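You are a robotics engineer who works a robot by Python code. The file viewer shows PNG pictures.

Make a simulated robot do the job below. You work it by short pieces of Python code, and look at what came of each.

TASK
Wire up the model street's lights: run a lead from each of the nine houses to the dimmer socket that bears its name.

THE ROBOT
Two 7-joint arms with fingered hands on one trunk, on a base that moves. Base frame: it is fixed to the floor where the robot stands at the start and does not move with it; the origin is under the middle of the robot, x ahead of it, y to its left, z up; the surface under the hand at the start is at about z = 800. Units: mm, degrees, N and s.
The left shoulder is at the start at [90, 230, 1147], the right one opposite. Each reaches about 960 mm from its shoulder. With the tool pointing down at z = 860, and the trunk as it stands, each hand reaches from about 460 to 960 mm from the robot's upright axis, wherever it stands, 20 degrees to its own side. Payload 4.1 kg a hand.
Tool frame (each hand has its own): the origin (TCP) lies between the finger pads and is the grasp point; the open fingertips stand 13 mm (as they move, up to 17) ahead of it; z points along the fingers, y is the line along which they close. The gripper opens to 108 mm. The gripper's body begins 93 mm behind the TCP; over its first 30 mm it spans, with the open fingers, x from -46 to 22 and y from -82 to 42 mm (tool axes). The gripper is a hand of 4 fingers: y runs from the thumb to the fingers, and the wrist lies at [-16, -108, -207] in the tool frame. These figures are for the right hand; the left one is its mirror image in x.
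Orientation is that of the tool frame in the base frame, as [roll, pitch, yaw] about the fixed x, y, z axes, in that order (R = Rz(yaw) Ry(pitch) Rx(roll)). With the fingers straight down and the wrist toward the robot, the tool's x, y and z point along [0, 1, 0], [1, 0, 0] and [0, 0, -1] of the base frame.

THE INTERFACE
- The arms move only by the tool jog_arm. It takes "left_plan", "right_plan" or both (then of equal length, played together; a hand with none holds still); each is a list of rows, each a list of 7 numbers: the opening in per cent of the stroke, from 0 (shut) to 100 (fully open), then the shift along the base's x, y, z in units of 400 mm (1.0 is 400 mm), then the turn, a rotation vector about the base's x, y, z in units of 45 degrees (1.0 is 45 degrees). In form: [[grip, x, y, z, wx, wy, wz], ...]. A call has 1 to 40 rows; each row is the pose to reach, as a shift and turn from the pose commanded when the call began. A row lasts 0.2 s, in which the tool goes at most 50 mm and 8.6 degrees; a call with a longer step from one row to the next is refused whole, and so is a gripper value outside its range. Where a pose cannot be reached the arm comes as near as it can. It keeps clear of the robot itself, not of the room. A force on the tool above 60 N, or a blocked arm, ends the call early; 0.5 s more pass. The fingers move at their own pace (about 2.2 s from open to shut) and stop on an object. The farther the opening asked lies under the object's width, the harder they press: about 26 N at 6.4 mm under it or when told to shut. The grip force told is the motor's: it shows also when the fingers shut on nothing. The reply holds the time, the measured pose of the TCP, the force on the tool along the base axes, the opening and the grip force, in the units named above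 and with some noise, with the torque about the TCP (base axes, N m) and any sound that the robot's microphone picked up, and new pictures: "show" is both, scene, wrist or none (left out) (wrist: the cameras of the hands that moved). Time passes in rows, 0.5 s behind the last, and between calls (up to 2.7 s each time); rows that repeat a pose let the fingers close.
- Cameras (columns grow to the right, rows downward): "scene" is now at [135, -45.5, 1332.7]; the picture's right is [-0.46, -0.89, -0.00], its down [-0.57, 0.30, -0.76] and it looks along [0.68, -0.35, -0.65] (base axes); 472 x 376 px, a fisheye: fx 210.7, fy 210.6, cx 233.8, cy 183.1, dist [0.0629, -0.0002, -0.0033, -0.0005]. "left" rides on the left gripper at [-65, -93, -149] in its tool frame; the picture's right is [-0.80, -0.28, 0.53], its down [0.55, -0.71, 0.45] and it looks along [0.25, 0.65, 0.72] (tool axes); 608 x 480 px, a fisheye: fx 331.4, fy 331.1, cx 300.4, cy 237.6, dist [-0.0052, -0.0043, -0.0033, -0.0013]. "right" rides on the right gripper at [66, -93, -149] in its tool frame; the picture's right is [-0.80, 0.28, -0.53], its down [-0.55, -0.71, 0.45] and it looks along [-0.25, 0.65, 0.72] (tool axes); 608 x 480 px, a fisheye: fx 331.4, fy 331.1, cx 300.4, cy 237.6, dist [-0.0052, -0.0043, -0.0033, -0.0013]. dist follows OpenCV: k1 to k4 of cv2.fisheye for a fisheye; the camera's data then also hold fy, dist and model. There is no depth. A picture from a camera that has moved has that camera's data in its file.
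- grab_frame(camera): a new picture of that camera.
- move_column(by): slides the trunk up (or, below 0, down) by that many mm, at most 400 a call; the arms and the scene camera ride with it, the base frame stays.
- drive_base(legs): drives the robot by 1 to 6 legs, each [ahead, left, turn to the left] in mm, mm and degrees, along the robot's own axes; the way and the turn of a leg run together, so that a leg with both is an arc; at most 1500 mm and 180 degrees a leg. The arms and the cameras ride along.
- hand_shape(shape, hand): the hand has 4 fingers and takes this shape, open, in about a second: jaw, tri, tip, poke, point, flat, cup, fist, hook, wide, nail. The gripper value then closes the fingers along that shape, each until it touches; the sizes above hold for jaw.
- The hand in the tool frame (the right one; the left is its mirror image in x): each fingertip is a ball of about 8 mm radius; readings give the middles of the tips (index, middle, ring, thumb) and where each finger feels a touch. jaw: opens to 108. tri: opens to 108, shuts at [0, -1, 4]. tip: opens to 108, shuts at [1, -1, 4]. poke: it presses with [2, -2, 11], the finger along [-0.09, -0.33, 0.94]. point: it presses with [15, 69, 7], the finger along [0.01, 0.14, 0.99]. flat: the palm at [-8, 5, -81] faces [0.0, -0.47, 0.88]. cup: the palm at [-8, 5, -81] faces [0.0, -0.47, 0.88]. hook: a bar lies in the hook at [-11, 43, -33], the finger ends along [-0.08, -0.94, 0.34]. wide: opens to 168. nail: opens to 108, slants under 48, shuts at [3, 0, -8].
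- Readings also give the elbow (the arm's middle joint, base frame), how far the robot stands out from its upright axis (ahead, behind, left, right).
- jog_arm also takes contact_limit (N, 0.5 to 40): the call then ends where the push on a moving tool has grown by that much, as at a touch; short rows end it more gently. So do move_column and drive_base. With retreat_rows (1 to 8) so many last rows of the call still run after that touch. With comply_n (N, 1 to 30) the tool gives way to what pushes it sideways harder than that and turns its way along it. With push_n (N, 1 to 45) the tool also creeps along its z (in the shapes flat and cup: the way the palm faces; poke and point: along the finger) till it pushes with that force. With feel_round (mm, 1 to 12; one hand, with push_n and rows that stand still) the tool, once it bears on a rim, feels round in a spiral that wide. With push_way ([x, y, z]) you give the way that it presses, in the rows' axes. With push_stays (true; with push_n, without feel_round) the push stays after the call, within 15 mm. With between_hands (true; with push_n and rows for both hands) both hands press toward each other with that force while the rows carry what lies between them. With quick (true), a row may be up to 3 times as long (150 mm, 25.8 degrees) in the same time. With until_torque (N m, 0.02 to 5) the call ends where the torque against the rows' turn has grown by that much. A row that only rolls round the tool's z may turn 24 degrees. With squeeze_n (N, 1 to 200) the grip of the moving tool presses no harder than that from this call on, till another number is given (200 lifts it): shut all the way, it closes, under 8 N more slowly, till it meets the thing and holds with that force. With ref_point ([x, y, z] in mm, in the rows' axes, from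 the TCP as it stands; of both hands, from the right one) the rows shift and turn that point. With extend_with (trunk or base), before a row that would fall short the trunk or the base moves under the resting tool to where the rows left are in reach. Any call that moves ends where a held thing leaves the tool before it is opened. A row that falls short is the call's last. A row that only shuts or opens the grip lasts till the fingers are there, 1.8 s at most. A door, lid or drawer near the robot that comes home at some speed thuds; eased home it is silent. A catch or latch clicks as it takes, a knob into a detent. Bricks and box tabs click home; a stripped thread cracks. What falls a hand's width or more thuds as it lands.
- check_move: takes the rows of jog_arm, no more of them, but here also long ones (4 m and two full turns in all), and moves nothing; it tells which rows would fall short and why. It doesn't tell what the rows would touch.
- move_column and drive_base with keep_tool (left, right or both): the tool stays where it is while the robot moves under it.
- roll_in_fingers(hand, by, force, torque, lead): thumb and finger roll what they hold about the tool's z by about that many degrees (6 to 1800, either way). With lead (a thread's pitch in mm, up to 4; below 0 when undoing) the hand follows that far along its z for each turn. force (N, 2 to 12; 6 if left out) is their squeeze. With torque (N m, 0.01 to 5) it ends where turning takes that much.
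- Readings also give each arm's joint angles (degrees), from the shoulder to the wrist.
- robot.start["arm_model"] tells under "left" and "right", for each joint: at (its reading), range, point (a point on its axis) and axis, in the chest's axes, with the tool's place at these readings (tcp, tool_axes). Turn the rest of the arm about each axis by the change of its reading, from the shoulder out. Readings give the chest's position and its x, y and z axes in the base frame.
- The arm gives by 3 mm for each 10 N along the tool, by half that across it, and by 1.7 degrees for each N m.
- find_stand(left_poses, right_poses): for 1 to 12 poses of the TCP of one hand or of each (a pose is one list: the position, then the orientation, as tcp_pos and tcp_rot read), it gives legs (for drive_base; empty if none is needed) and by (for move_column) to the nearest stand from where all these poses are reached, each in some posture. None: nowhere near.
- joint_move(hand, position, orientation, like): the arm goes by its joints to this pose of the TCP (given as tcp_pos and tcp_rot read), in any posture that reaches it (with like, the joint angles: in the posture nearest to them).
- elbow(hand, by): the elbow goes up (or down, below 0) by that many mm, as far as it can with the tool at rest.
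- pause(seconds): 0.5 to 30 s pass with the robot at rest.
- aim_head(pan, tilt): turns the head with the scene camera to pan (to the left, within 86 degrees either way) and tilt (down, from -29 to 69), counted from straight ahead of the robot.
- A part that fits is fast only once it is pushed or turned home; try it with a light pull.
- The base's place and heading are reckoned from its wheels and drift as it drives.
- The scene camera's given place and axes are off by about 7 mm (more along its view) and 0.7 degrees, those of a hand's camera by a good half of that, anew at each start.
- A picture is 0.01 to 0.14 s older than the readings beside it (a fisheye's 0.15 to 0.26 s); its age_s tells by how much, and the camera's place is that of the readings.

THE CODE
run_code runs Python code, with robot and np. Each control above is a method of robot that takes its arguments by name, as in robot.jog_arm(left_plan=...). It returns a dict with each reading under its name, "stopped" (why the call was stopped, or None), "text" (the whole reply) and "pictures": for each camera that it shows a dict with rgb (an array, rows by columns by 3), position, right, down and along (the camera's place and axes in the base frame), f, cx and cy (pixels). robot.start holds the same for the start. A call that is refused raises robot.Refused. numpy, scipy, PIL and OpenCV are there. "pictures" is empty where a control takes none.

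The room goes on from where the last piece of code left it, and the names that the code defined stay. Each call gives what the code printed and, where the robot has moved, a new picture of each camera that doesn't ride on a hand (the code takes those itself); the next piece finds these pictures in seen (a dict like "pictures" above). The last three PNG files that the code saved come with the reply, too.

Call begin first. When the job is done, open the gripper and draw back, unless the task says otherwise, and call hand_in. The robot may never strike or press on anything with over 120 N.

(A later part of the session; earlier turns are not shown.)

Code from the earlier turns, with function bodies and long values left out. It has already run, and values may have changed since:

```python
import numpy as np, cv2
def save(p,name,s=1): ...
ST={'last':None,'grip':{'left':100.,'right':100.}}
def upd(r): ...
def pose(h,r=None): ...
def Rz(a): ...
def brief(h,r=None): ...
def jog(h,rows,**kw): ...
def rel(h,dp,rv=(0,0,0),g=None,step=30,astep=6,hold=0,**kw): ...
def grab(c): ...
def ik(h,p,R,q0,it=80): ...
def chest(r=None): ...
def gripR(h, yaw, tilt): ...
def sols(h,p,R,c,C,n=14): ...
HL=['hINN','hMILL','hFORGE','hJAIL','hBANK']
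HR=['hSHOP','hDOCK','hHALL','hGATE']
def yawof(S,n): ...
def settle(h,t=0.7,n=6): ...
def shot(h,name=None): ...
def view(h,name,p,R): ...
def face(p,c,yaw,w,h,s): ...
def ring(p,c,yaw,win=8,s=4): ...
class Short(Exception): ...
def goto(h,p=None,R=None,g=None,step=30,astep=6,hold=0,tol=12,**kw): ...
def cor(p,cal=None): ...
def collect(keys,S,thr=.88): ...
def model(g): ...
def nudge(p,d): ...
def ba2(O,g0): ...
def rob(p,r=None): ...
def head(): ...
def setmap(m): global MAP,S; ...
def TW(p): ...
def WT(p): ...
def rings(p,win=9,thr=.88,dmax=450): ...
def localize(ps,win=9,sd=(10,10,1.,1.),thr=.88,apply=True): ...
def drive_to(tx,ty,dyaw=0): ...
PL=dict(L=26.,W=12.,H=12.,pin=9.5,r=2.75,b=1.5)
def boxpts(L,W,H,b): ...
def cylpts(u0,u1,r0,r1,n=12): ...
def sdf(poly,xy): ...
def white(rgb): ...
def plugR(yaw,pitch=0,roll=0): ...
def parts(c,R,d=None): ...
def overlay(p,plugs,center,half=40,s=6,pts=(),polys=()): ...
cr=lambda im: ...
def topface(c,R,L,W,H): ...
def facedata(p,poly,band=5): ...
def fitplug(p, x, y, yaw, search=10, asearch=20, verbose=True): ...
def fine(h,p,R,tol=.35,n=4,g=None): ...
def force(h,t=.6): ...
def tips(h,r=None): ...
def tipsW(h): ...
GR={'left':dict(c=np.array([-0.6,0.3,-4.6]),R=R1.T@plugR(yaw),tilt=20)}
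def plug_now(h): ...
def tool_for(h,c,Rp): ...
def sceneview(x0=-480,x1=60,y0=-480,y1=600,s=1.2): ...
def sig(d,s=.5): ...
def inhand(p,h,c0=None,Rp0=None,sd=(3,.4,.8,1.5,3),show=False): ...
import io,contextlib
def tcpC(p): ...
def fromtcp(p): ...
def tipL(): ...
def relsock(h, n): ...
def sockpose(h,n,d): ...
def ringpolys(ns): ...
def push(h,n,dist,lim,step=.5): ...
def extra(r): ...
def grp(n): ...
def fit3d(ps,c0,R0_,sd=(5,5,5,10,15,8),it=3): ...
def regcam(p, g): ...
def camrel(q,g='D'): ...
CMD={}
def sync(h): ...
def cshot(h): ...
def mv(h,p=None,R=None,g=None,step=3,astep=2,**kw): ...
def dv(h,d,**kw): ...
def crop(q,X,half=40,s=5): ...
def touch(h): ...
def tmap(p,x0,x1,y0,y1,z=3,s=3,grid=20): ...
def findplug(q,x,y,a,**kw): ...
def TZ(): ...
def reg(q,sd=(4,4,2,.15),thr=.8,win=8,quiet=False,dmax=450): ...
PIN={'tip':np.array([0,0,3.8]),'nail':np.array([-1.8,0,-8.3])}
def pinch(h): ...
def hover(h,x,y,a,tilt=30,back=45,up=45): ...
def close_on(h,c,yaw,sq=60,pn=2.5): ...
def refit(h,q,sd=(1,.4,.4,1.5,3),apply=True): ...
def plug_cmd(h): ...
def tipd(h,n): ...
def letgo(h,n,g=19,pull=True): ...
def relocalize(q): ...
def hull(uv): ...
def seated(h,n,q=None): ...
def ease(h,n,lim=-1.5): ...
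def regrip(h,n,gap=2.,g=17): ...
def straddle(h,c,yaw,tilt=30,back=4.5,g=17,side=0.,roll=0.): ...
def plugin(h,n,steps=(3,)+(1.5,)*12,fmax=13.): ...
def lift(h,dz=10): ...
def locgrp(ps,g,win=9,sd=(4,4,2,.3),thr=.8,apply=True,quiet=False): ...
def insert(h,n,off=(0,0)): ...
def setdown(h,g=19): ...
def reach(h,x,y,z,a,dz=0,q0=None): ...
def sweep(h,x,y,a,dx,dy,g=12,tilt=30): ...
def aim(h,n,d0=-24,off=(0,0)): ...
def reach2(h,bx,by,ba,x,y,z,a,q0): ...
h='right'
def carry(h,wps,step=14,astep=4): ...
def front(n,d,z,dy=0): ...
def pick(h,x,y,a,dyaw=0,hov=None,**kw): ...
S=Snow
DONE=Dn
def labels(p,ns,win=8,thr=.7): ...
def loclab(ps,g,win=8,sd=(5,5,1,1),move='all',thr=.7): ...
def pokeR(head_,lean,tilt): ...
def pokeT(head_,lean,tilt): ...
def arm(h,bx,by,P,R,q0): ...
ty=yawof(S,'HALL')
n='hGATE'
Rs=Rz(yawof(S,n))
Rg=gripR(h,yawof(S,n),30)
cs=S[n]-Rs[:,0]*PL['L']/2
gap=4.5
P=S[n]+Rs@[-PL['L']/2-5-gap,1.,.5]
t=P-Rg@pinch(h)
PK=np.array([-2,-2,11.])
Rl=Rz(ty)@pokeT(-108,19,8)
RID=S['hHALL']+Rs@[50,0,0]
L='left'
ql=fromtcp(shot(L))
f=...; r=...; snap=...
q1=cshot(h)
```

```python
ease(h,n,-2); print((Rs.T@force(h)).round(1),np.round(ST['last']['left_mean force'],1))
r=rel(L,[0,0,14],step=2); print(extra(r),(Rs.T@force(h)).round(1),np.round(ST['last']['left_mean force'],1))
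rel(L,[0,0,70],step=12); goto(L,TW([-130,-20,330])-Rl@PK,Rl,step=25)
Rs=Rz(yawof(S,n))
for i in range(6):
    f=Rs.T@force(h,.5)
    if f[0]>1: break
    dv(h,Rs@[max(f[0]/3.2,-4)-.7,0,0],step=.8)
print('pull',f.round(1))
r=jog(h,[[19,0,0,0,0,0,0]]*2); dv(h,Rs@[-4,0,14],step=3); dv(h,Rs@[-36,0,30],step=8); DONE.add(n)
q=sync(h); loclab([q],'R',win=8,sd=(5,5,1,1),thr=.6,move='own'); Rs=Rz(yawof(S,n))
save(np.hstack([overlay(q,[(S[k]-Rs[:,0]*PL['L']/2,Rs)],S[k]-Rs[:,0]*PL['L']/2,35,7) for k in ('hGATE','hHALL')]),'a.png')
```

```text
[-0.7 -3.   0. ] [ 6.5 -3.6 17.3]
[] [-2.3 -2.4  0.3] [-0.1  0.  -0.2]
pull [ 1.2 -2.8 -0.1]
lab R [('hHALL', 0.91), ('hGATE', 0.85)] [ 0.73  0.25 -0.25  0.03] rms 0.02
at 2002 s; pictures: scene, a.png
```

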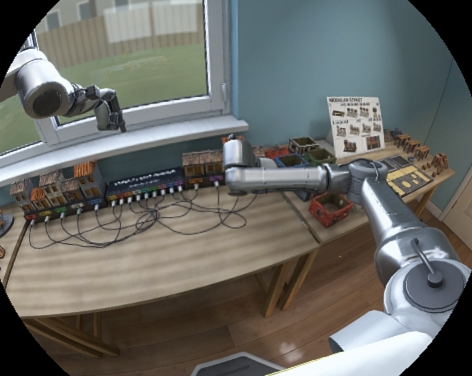

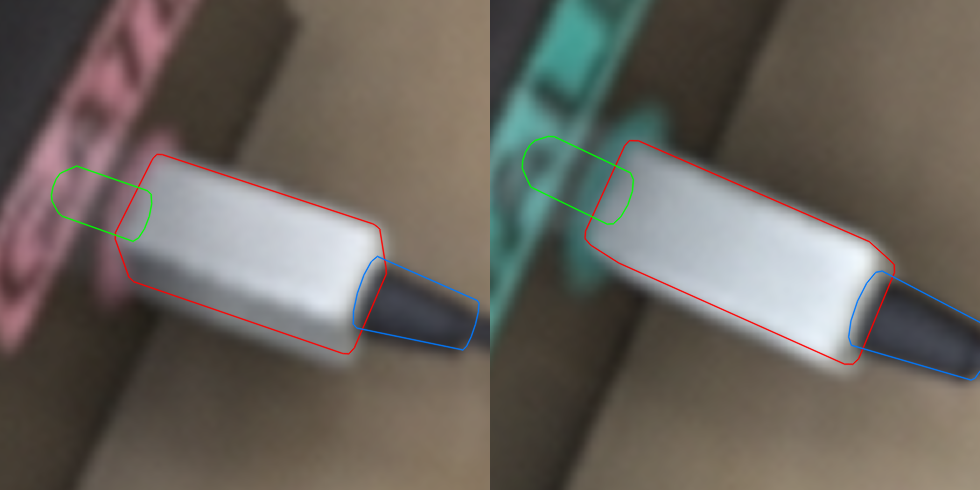

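```python
goto('right',TW([-170,-390,170]),gripR('right',ty+40,25))
goto('right',rob([520,-430,1150]),gripR('right',head()+65,10)); brief('right')
PIN['poke']=np.array([0,0,3.8]); h='left'; ty=yawof(S,'HALL')
def tile(q,k):
    Rk=Rz(yawof(S,k)); cs=S[k]-Rk[:,0]*PL['L']/2; d=np.linalg.norm(cs-q['position'])
    half=int(round(331*19/d)); im=cv2.resize(overlay(q,[(cs,Rk)],cs,half,6),(250,250),interpolation=cv2.INTER_AREA); cv2.putText(im,k,(4,16),0,.55,(255,255,0),2); return im
def inspect(x,y,z,a,g,ks,tilt=30):
    goto(h,TW([x,y,z]),gripR(h,yawof(S,'HALL')+a,tilt),step=25); q=sync(h)
    with contextlib.redirect_stdout(io.StringIO()): loclab([q],g,win=10,sd=(6,6,1.5,1),thr=.65,move='own')
    loclab([q],g,win=5,sd=(3,3,1.5,1),thr=.65,move='own'); return [tile(q,k) for k in ks],q
T=[]
t_,qa=inspect(-90,130,70,-40,'D',['MILL','INN','SHOP','JAIL']); T+=t_
t_,qb=inspect(-90,10,70,-40,'D',['HALL','FORGE','GATE','BANK','DOCK']); T+=t_
t_,qc=inspect(-110,-150,75,-55,'R',['hSHOP','hDOCK']); T+=t_
T.append(np.zeros_like(T[0]))
save(np.vstack([np.hstack(T[i:i+4]) for i in (0,4,8)]),'a.png')
```

```text
right pos [572.4, -891.1, 1151.6] rot [179.9, -10.2, 61.0] F [0.8, 0.0, -0.6] open 21.2 gf 0.1 J [70, 110, -44, 130, 89, -76, 75] stop None
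lab D [('MILL', 0.94), ('INN', 0.87), ('SHOP', 0.92), ('JAIL', 0.97), ('HALL', 0.95), ('FORGE', 0.81), ('GATE', 0.9)] [-0.03  0.02  0.05 -0.  ] rms 0.09
lab D [('MILL', 0.74), ('INN', 0.74), ('SHOP', 0.87), ('JAIL', 0.95), ('HALL', 0.9), ('FORGE', 0.86), ('GATE', 0.94), ('BANK', 0.93), ('DOCK', 0.96)] [-0.01 -0.01  0.02  0.  ] rms 0.11
lab R [('hSHOP', 0.86), ('hDOCK', 0.96), ('hHALL', 0.98)] [-0.04  0.02  0.05  0.  ] rms 0.02
at 2016 s; pictures: scene, a.png
```

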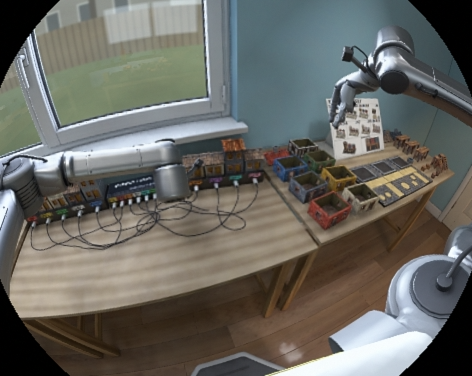

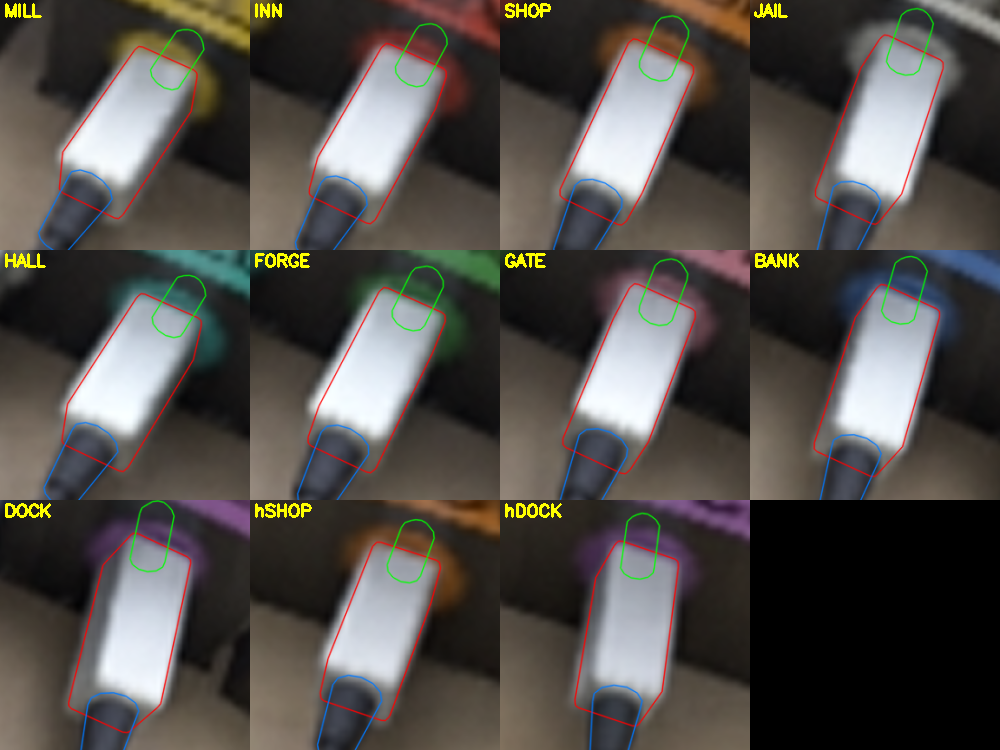

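```python
T=[]
t_,qd=inspect(-140,-290,80,-65,'R',['hHALL','hGATE']); T+=t_
goto(h,TW([-230,-60,150]),gripR(h,ty-80,20),step=25); qm1=sync(h)
with contextlib.redirect_stdout(io.StringIO()): loclab([qm1],'D',win=8,sd=(6,6,1.5,1),thr=.65)
m1=tmap(qm1,-320,20,-460,0,s=2.2,grid=1000)
print([WT(S[k]).round(1) for k in HR],yawof(S,'hSHOP')-yawof(S,'HALL'))
goto(h,TW([-200,130,160]),gripR(h,ty-70,20),step=25)
drive_to(-800,130)
goto(h,TW([-130,260,80]),gripR(h,ty-70,30),step=25); q=sync(h); loclab([q],'D',win=14,sd=(15,15,1.5,1.5),thr=.7); loclab([q],'D',win=5); ty=yawof(S,'HALL')
t_,qe=inspect(-90,330,70,-40,'L',['hBANK','hJAIL']); T+=t_
t_,qf=inspect(-90,480,75,-35,'L',['hFORGE','hMILL','hINN']); T+=t_
print([WT(S[k]).round(1) for k in HL],yawof(S,'hINN')-yawof(S,'HALL'))
T.append(np.zeros_like(T[0]))
save(np.vstack([np.hstack(T[i:i+4]) for i in (0,4)]),'a.png'); save(m1,'b.png')
```

```text
lab R [('hDOCK', 0.95), ('hHALL', 0.96), ('hGATE', 0.97)] [ 0.03 -0.01 -0.04  0.  ] rms 0.01
[array([  -9.2, -196.1,   16.9]), array([ -20.6, -273.2,   16.9]), array([ -32. , -350.4,   16.9]), array([ -43.4, -427.5,   16.9])] -8.411834527840497
drive [[-10.7, 227.4, 0.0]] [86.9, -203.7, -3.4] None
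lab D [('MILL', 0.95), ('INN', 0.74), ('SHOP', 0.85), ('JAIL', 0.95), ('HALL', 0.91), ('FORGE', 0.75)] [1.19 5.13 0.1  0.28] rms 0.09
lab D [('MILL', 0.95), ('INN', 0.74), ('SHOP', 0.86), ('JAIL', 0.95), ('HALL', 0.92), ('FORGE', 0.76)] [-0.07  0.07  0.06  0.  ] rms 0.08
lab L [('hMILL', 0.73), ('hFORGE', 0.92), ('hJAIL', 0.97), ('hBANK', 0.88)] [-0.06 -0.01  0.09 -0.  ] rms 0.13
lab L [('hINN', 0.88), ('hMILL', 0.97), ('hFORGE', 0.95)] [-0.03  0.01  0.05 -0.  ] rms 0.05
[array([  0. , 515.7,  19.3]), array([ -0. , 437.7,  19.3]), array([-1.000e-01,  3.598e+02,  1.930e+01]), array([-1.000e-01,  2.818e+02,  1.930e+01]), array([-1.000e-01,  2.038e+02,  1.930e+01])] -0.025007078587816256
at 2035 s; pictures: scene, a.png, b.png
```

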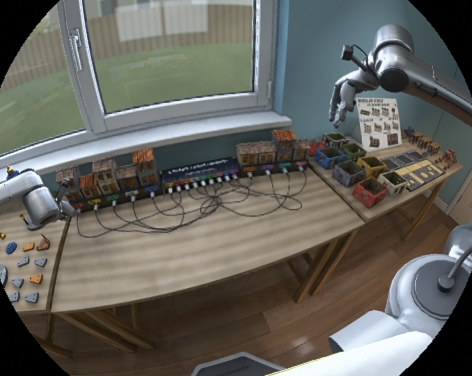

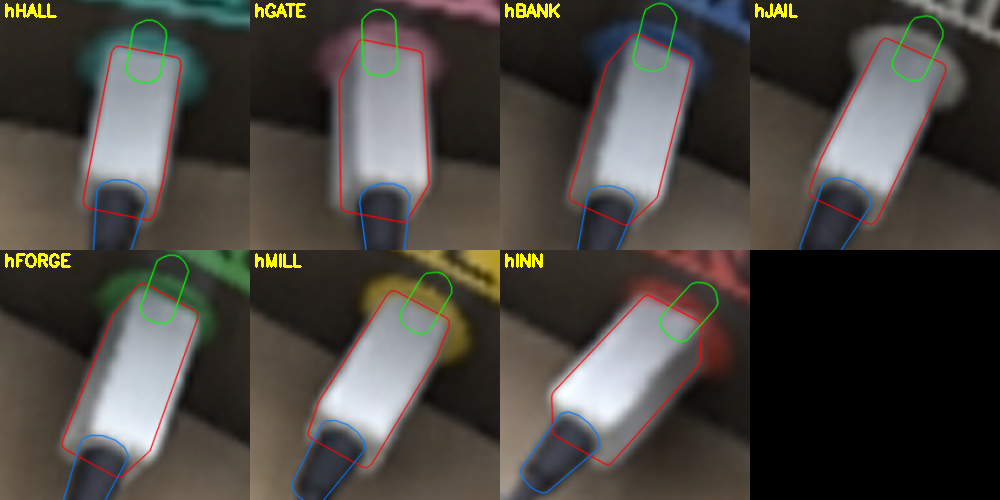

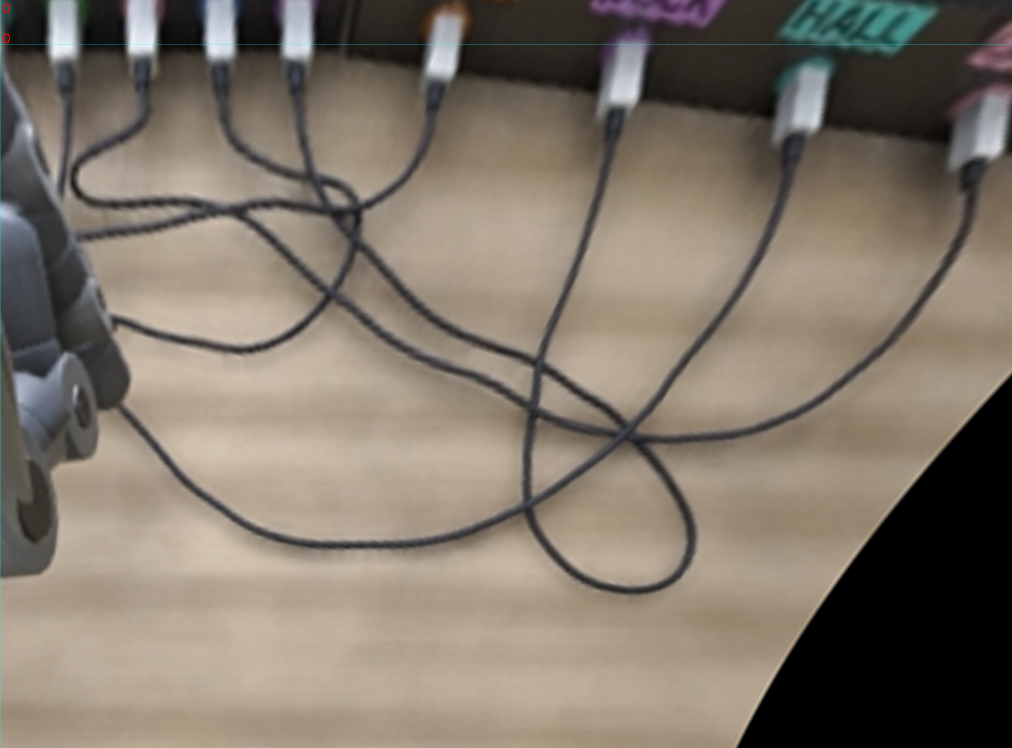

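```python
goto(h,TW([-200,430,130]),gripR(h,ty-55,20),step=25)
goto(h,TW([-200,230,110]),gripR(h,ty-70,15),step=25); qm2=sync(h)
save(tmap(qm2,-250,20,-120,200,s=3.6,grid=1000),'a.png')
goto(h,TW([-220,420,140]),gripR(h,ty-65,15),step=25); qm3=sync(h)
save(tmap(qm3,-250,20,0,400,s=2.8,grid=1000),'b.png')
goto(h,TW([-260,420,300]),gripR(h,ty-65,15),step=25)
goto(h,rob([480,400,1200]),gripR(h,head()-65,10)); brief(h)
for hh in ('left','right'):
    r=upd(robot.hand_shape(shape='jaw',hand=hh)); jog(hh,[[100,0,0,0,0,0,0]]*2)
r=upd(robot.drive_base(legs=[[-120,-100,0]])); r=upd(robot.aim_head(pan=0,tilt=38))
save(r['pictures']['scene'],'c.png',3); print(r['left_opening'],r['right_opening'],r['left_tcp_pos'],r['right_tcp_pos'])
```

```text
left pos [589.4, 166.6, 1200.7] rot [179.8, 9.9, 111.9] F [-0.7, -0.4, -0.3] open 0.0 gf 0.1 J [107, 107, -71, 110, -85, 86, -123] stop None
104.3 105.6 [459.7, 72.6, 1198.9] [450.3, -753.8, 1150.3]
at 2055 s; pictures: scene, a.png, b.png, c.png
```

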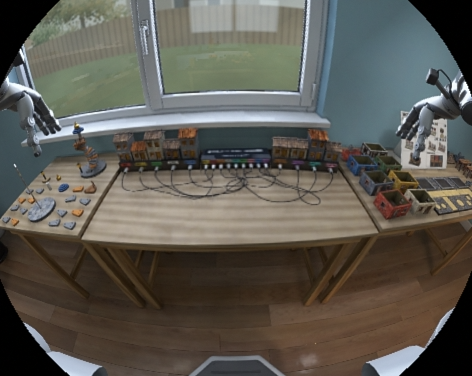

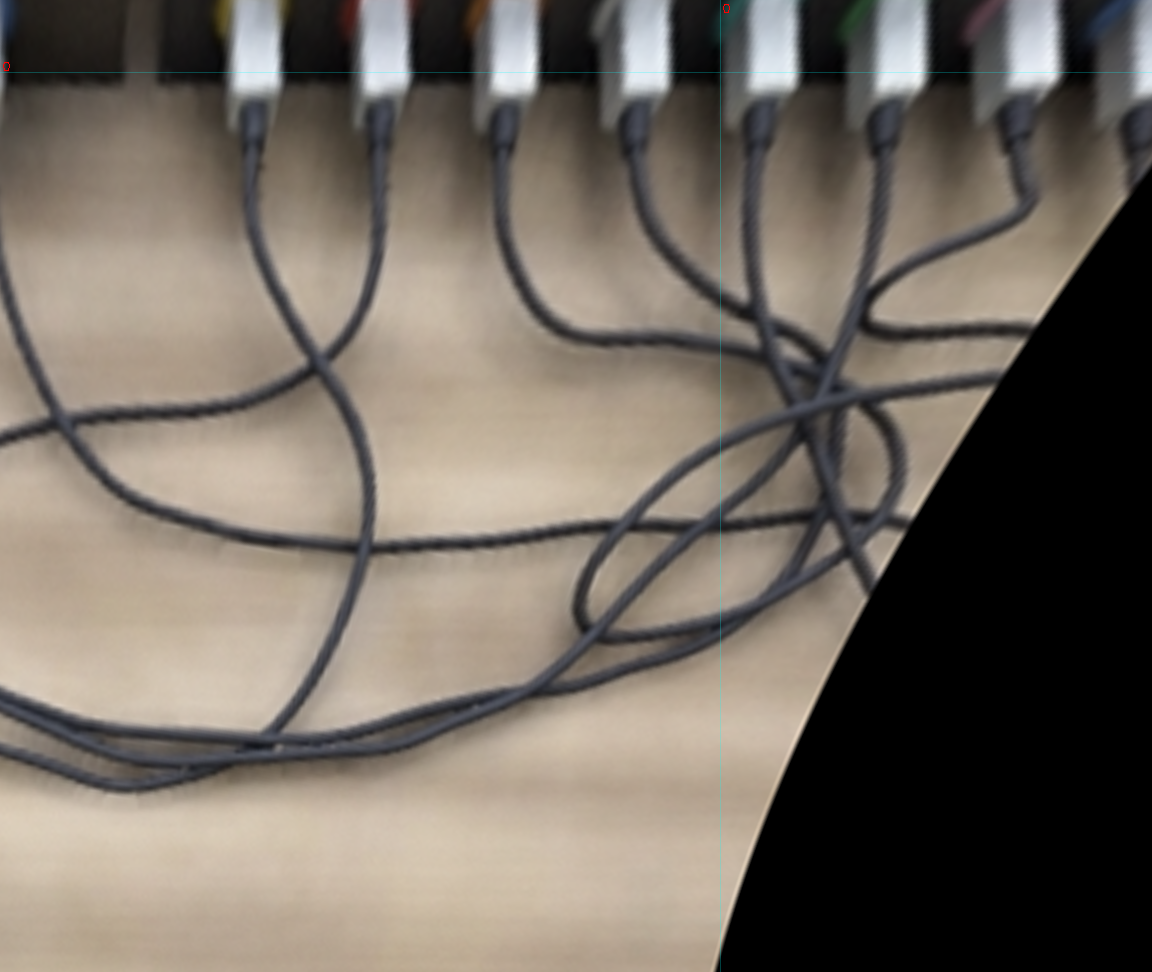

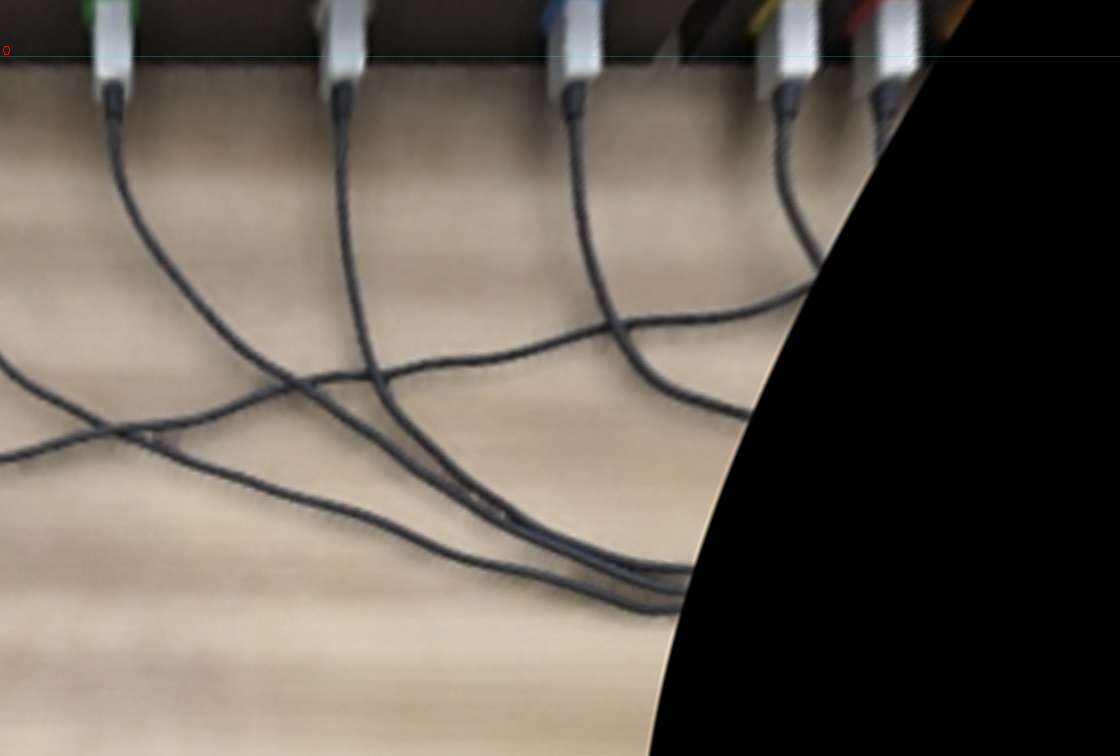

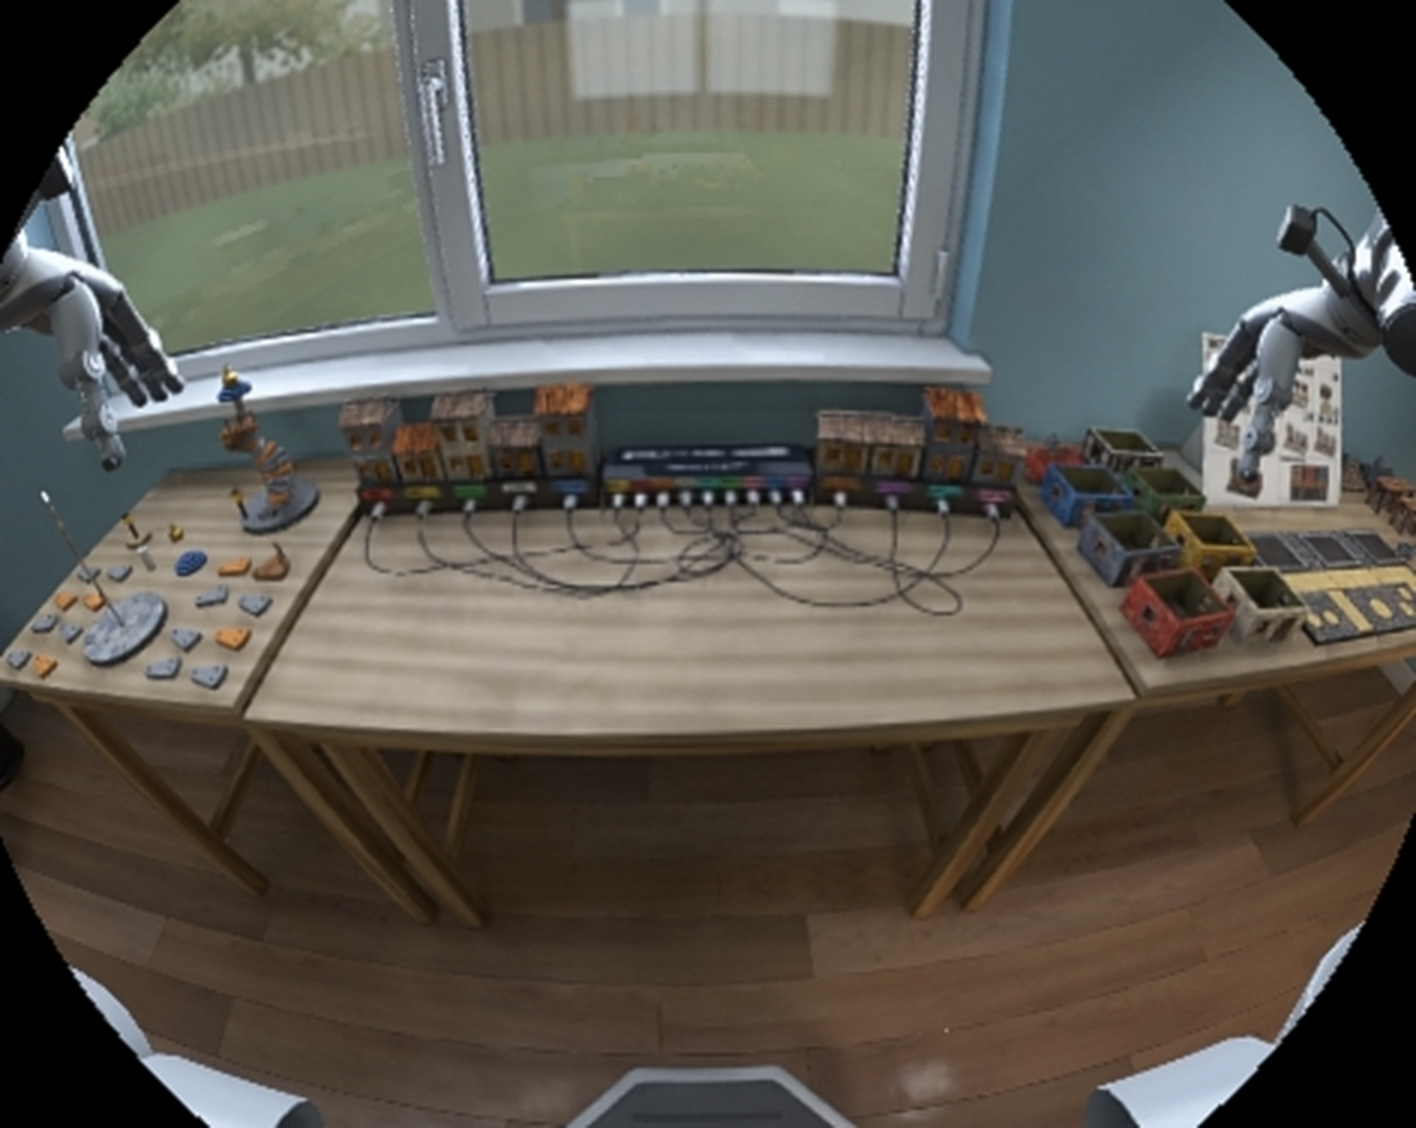

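Request:
hand_in()

```text
Handed in.
```

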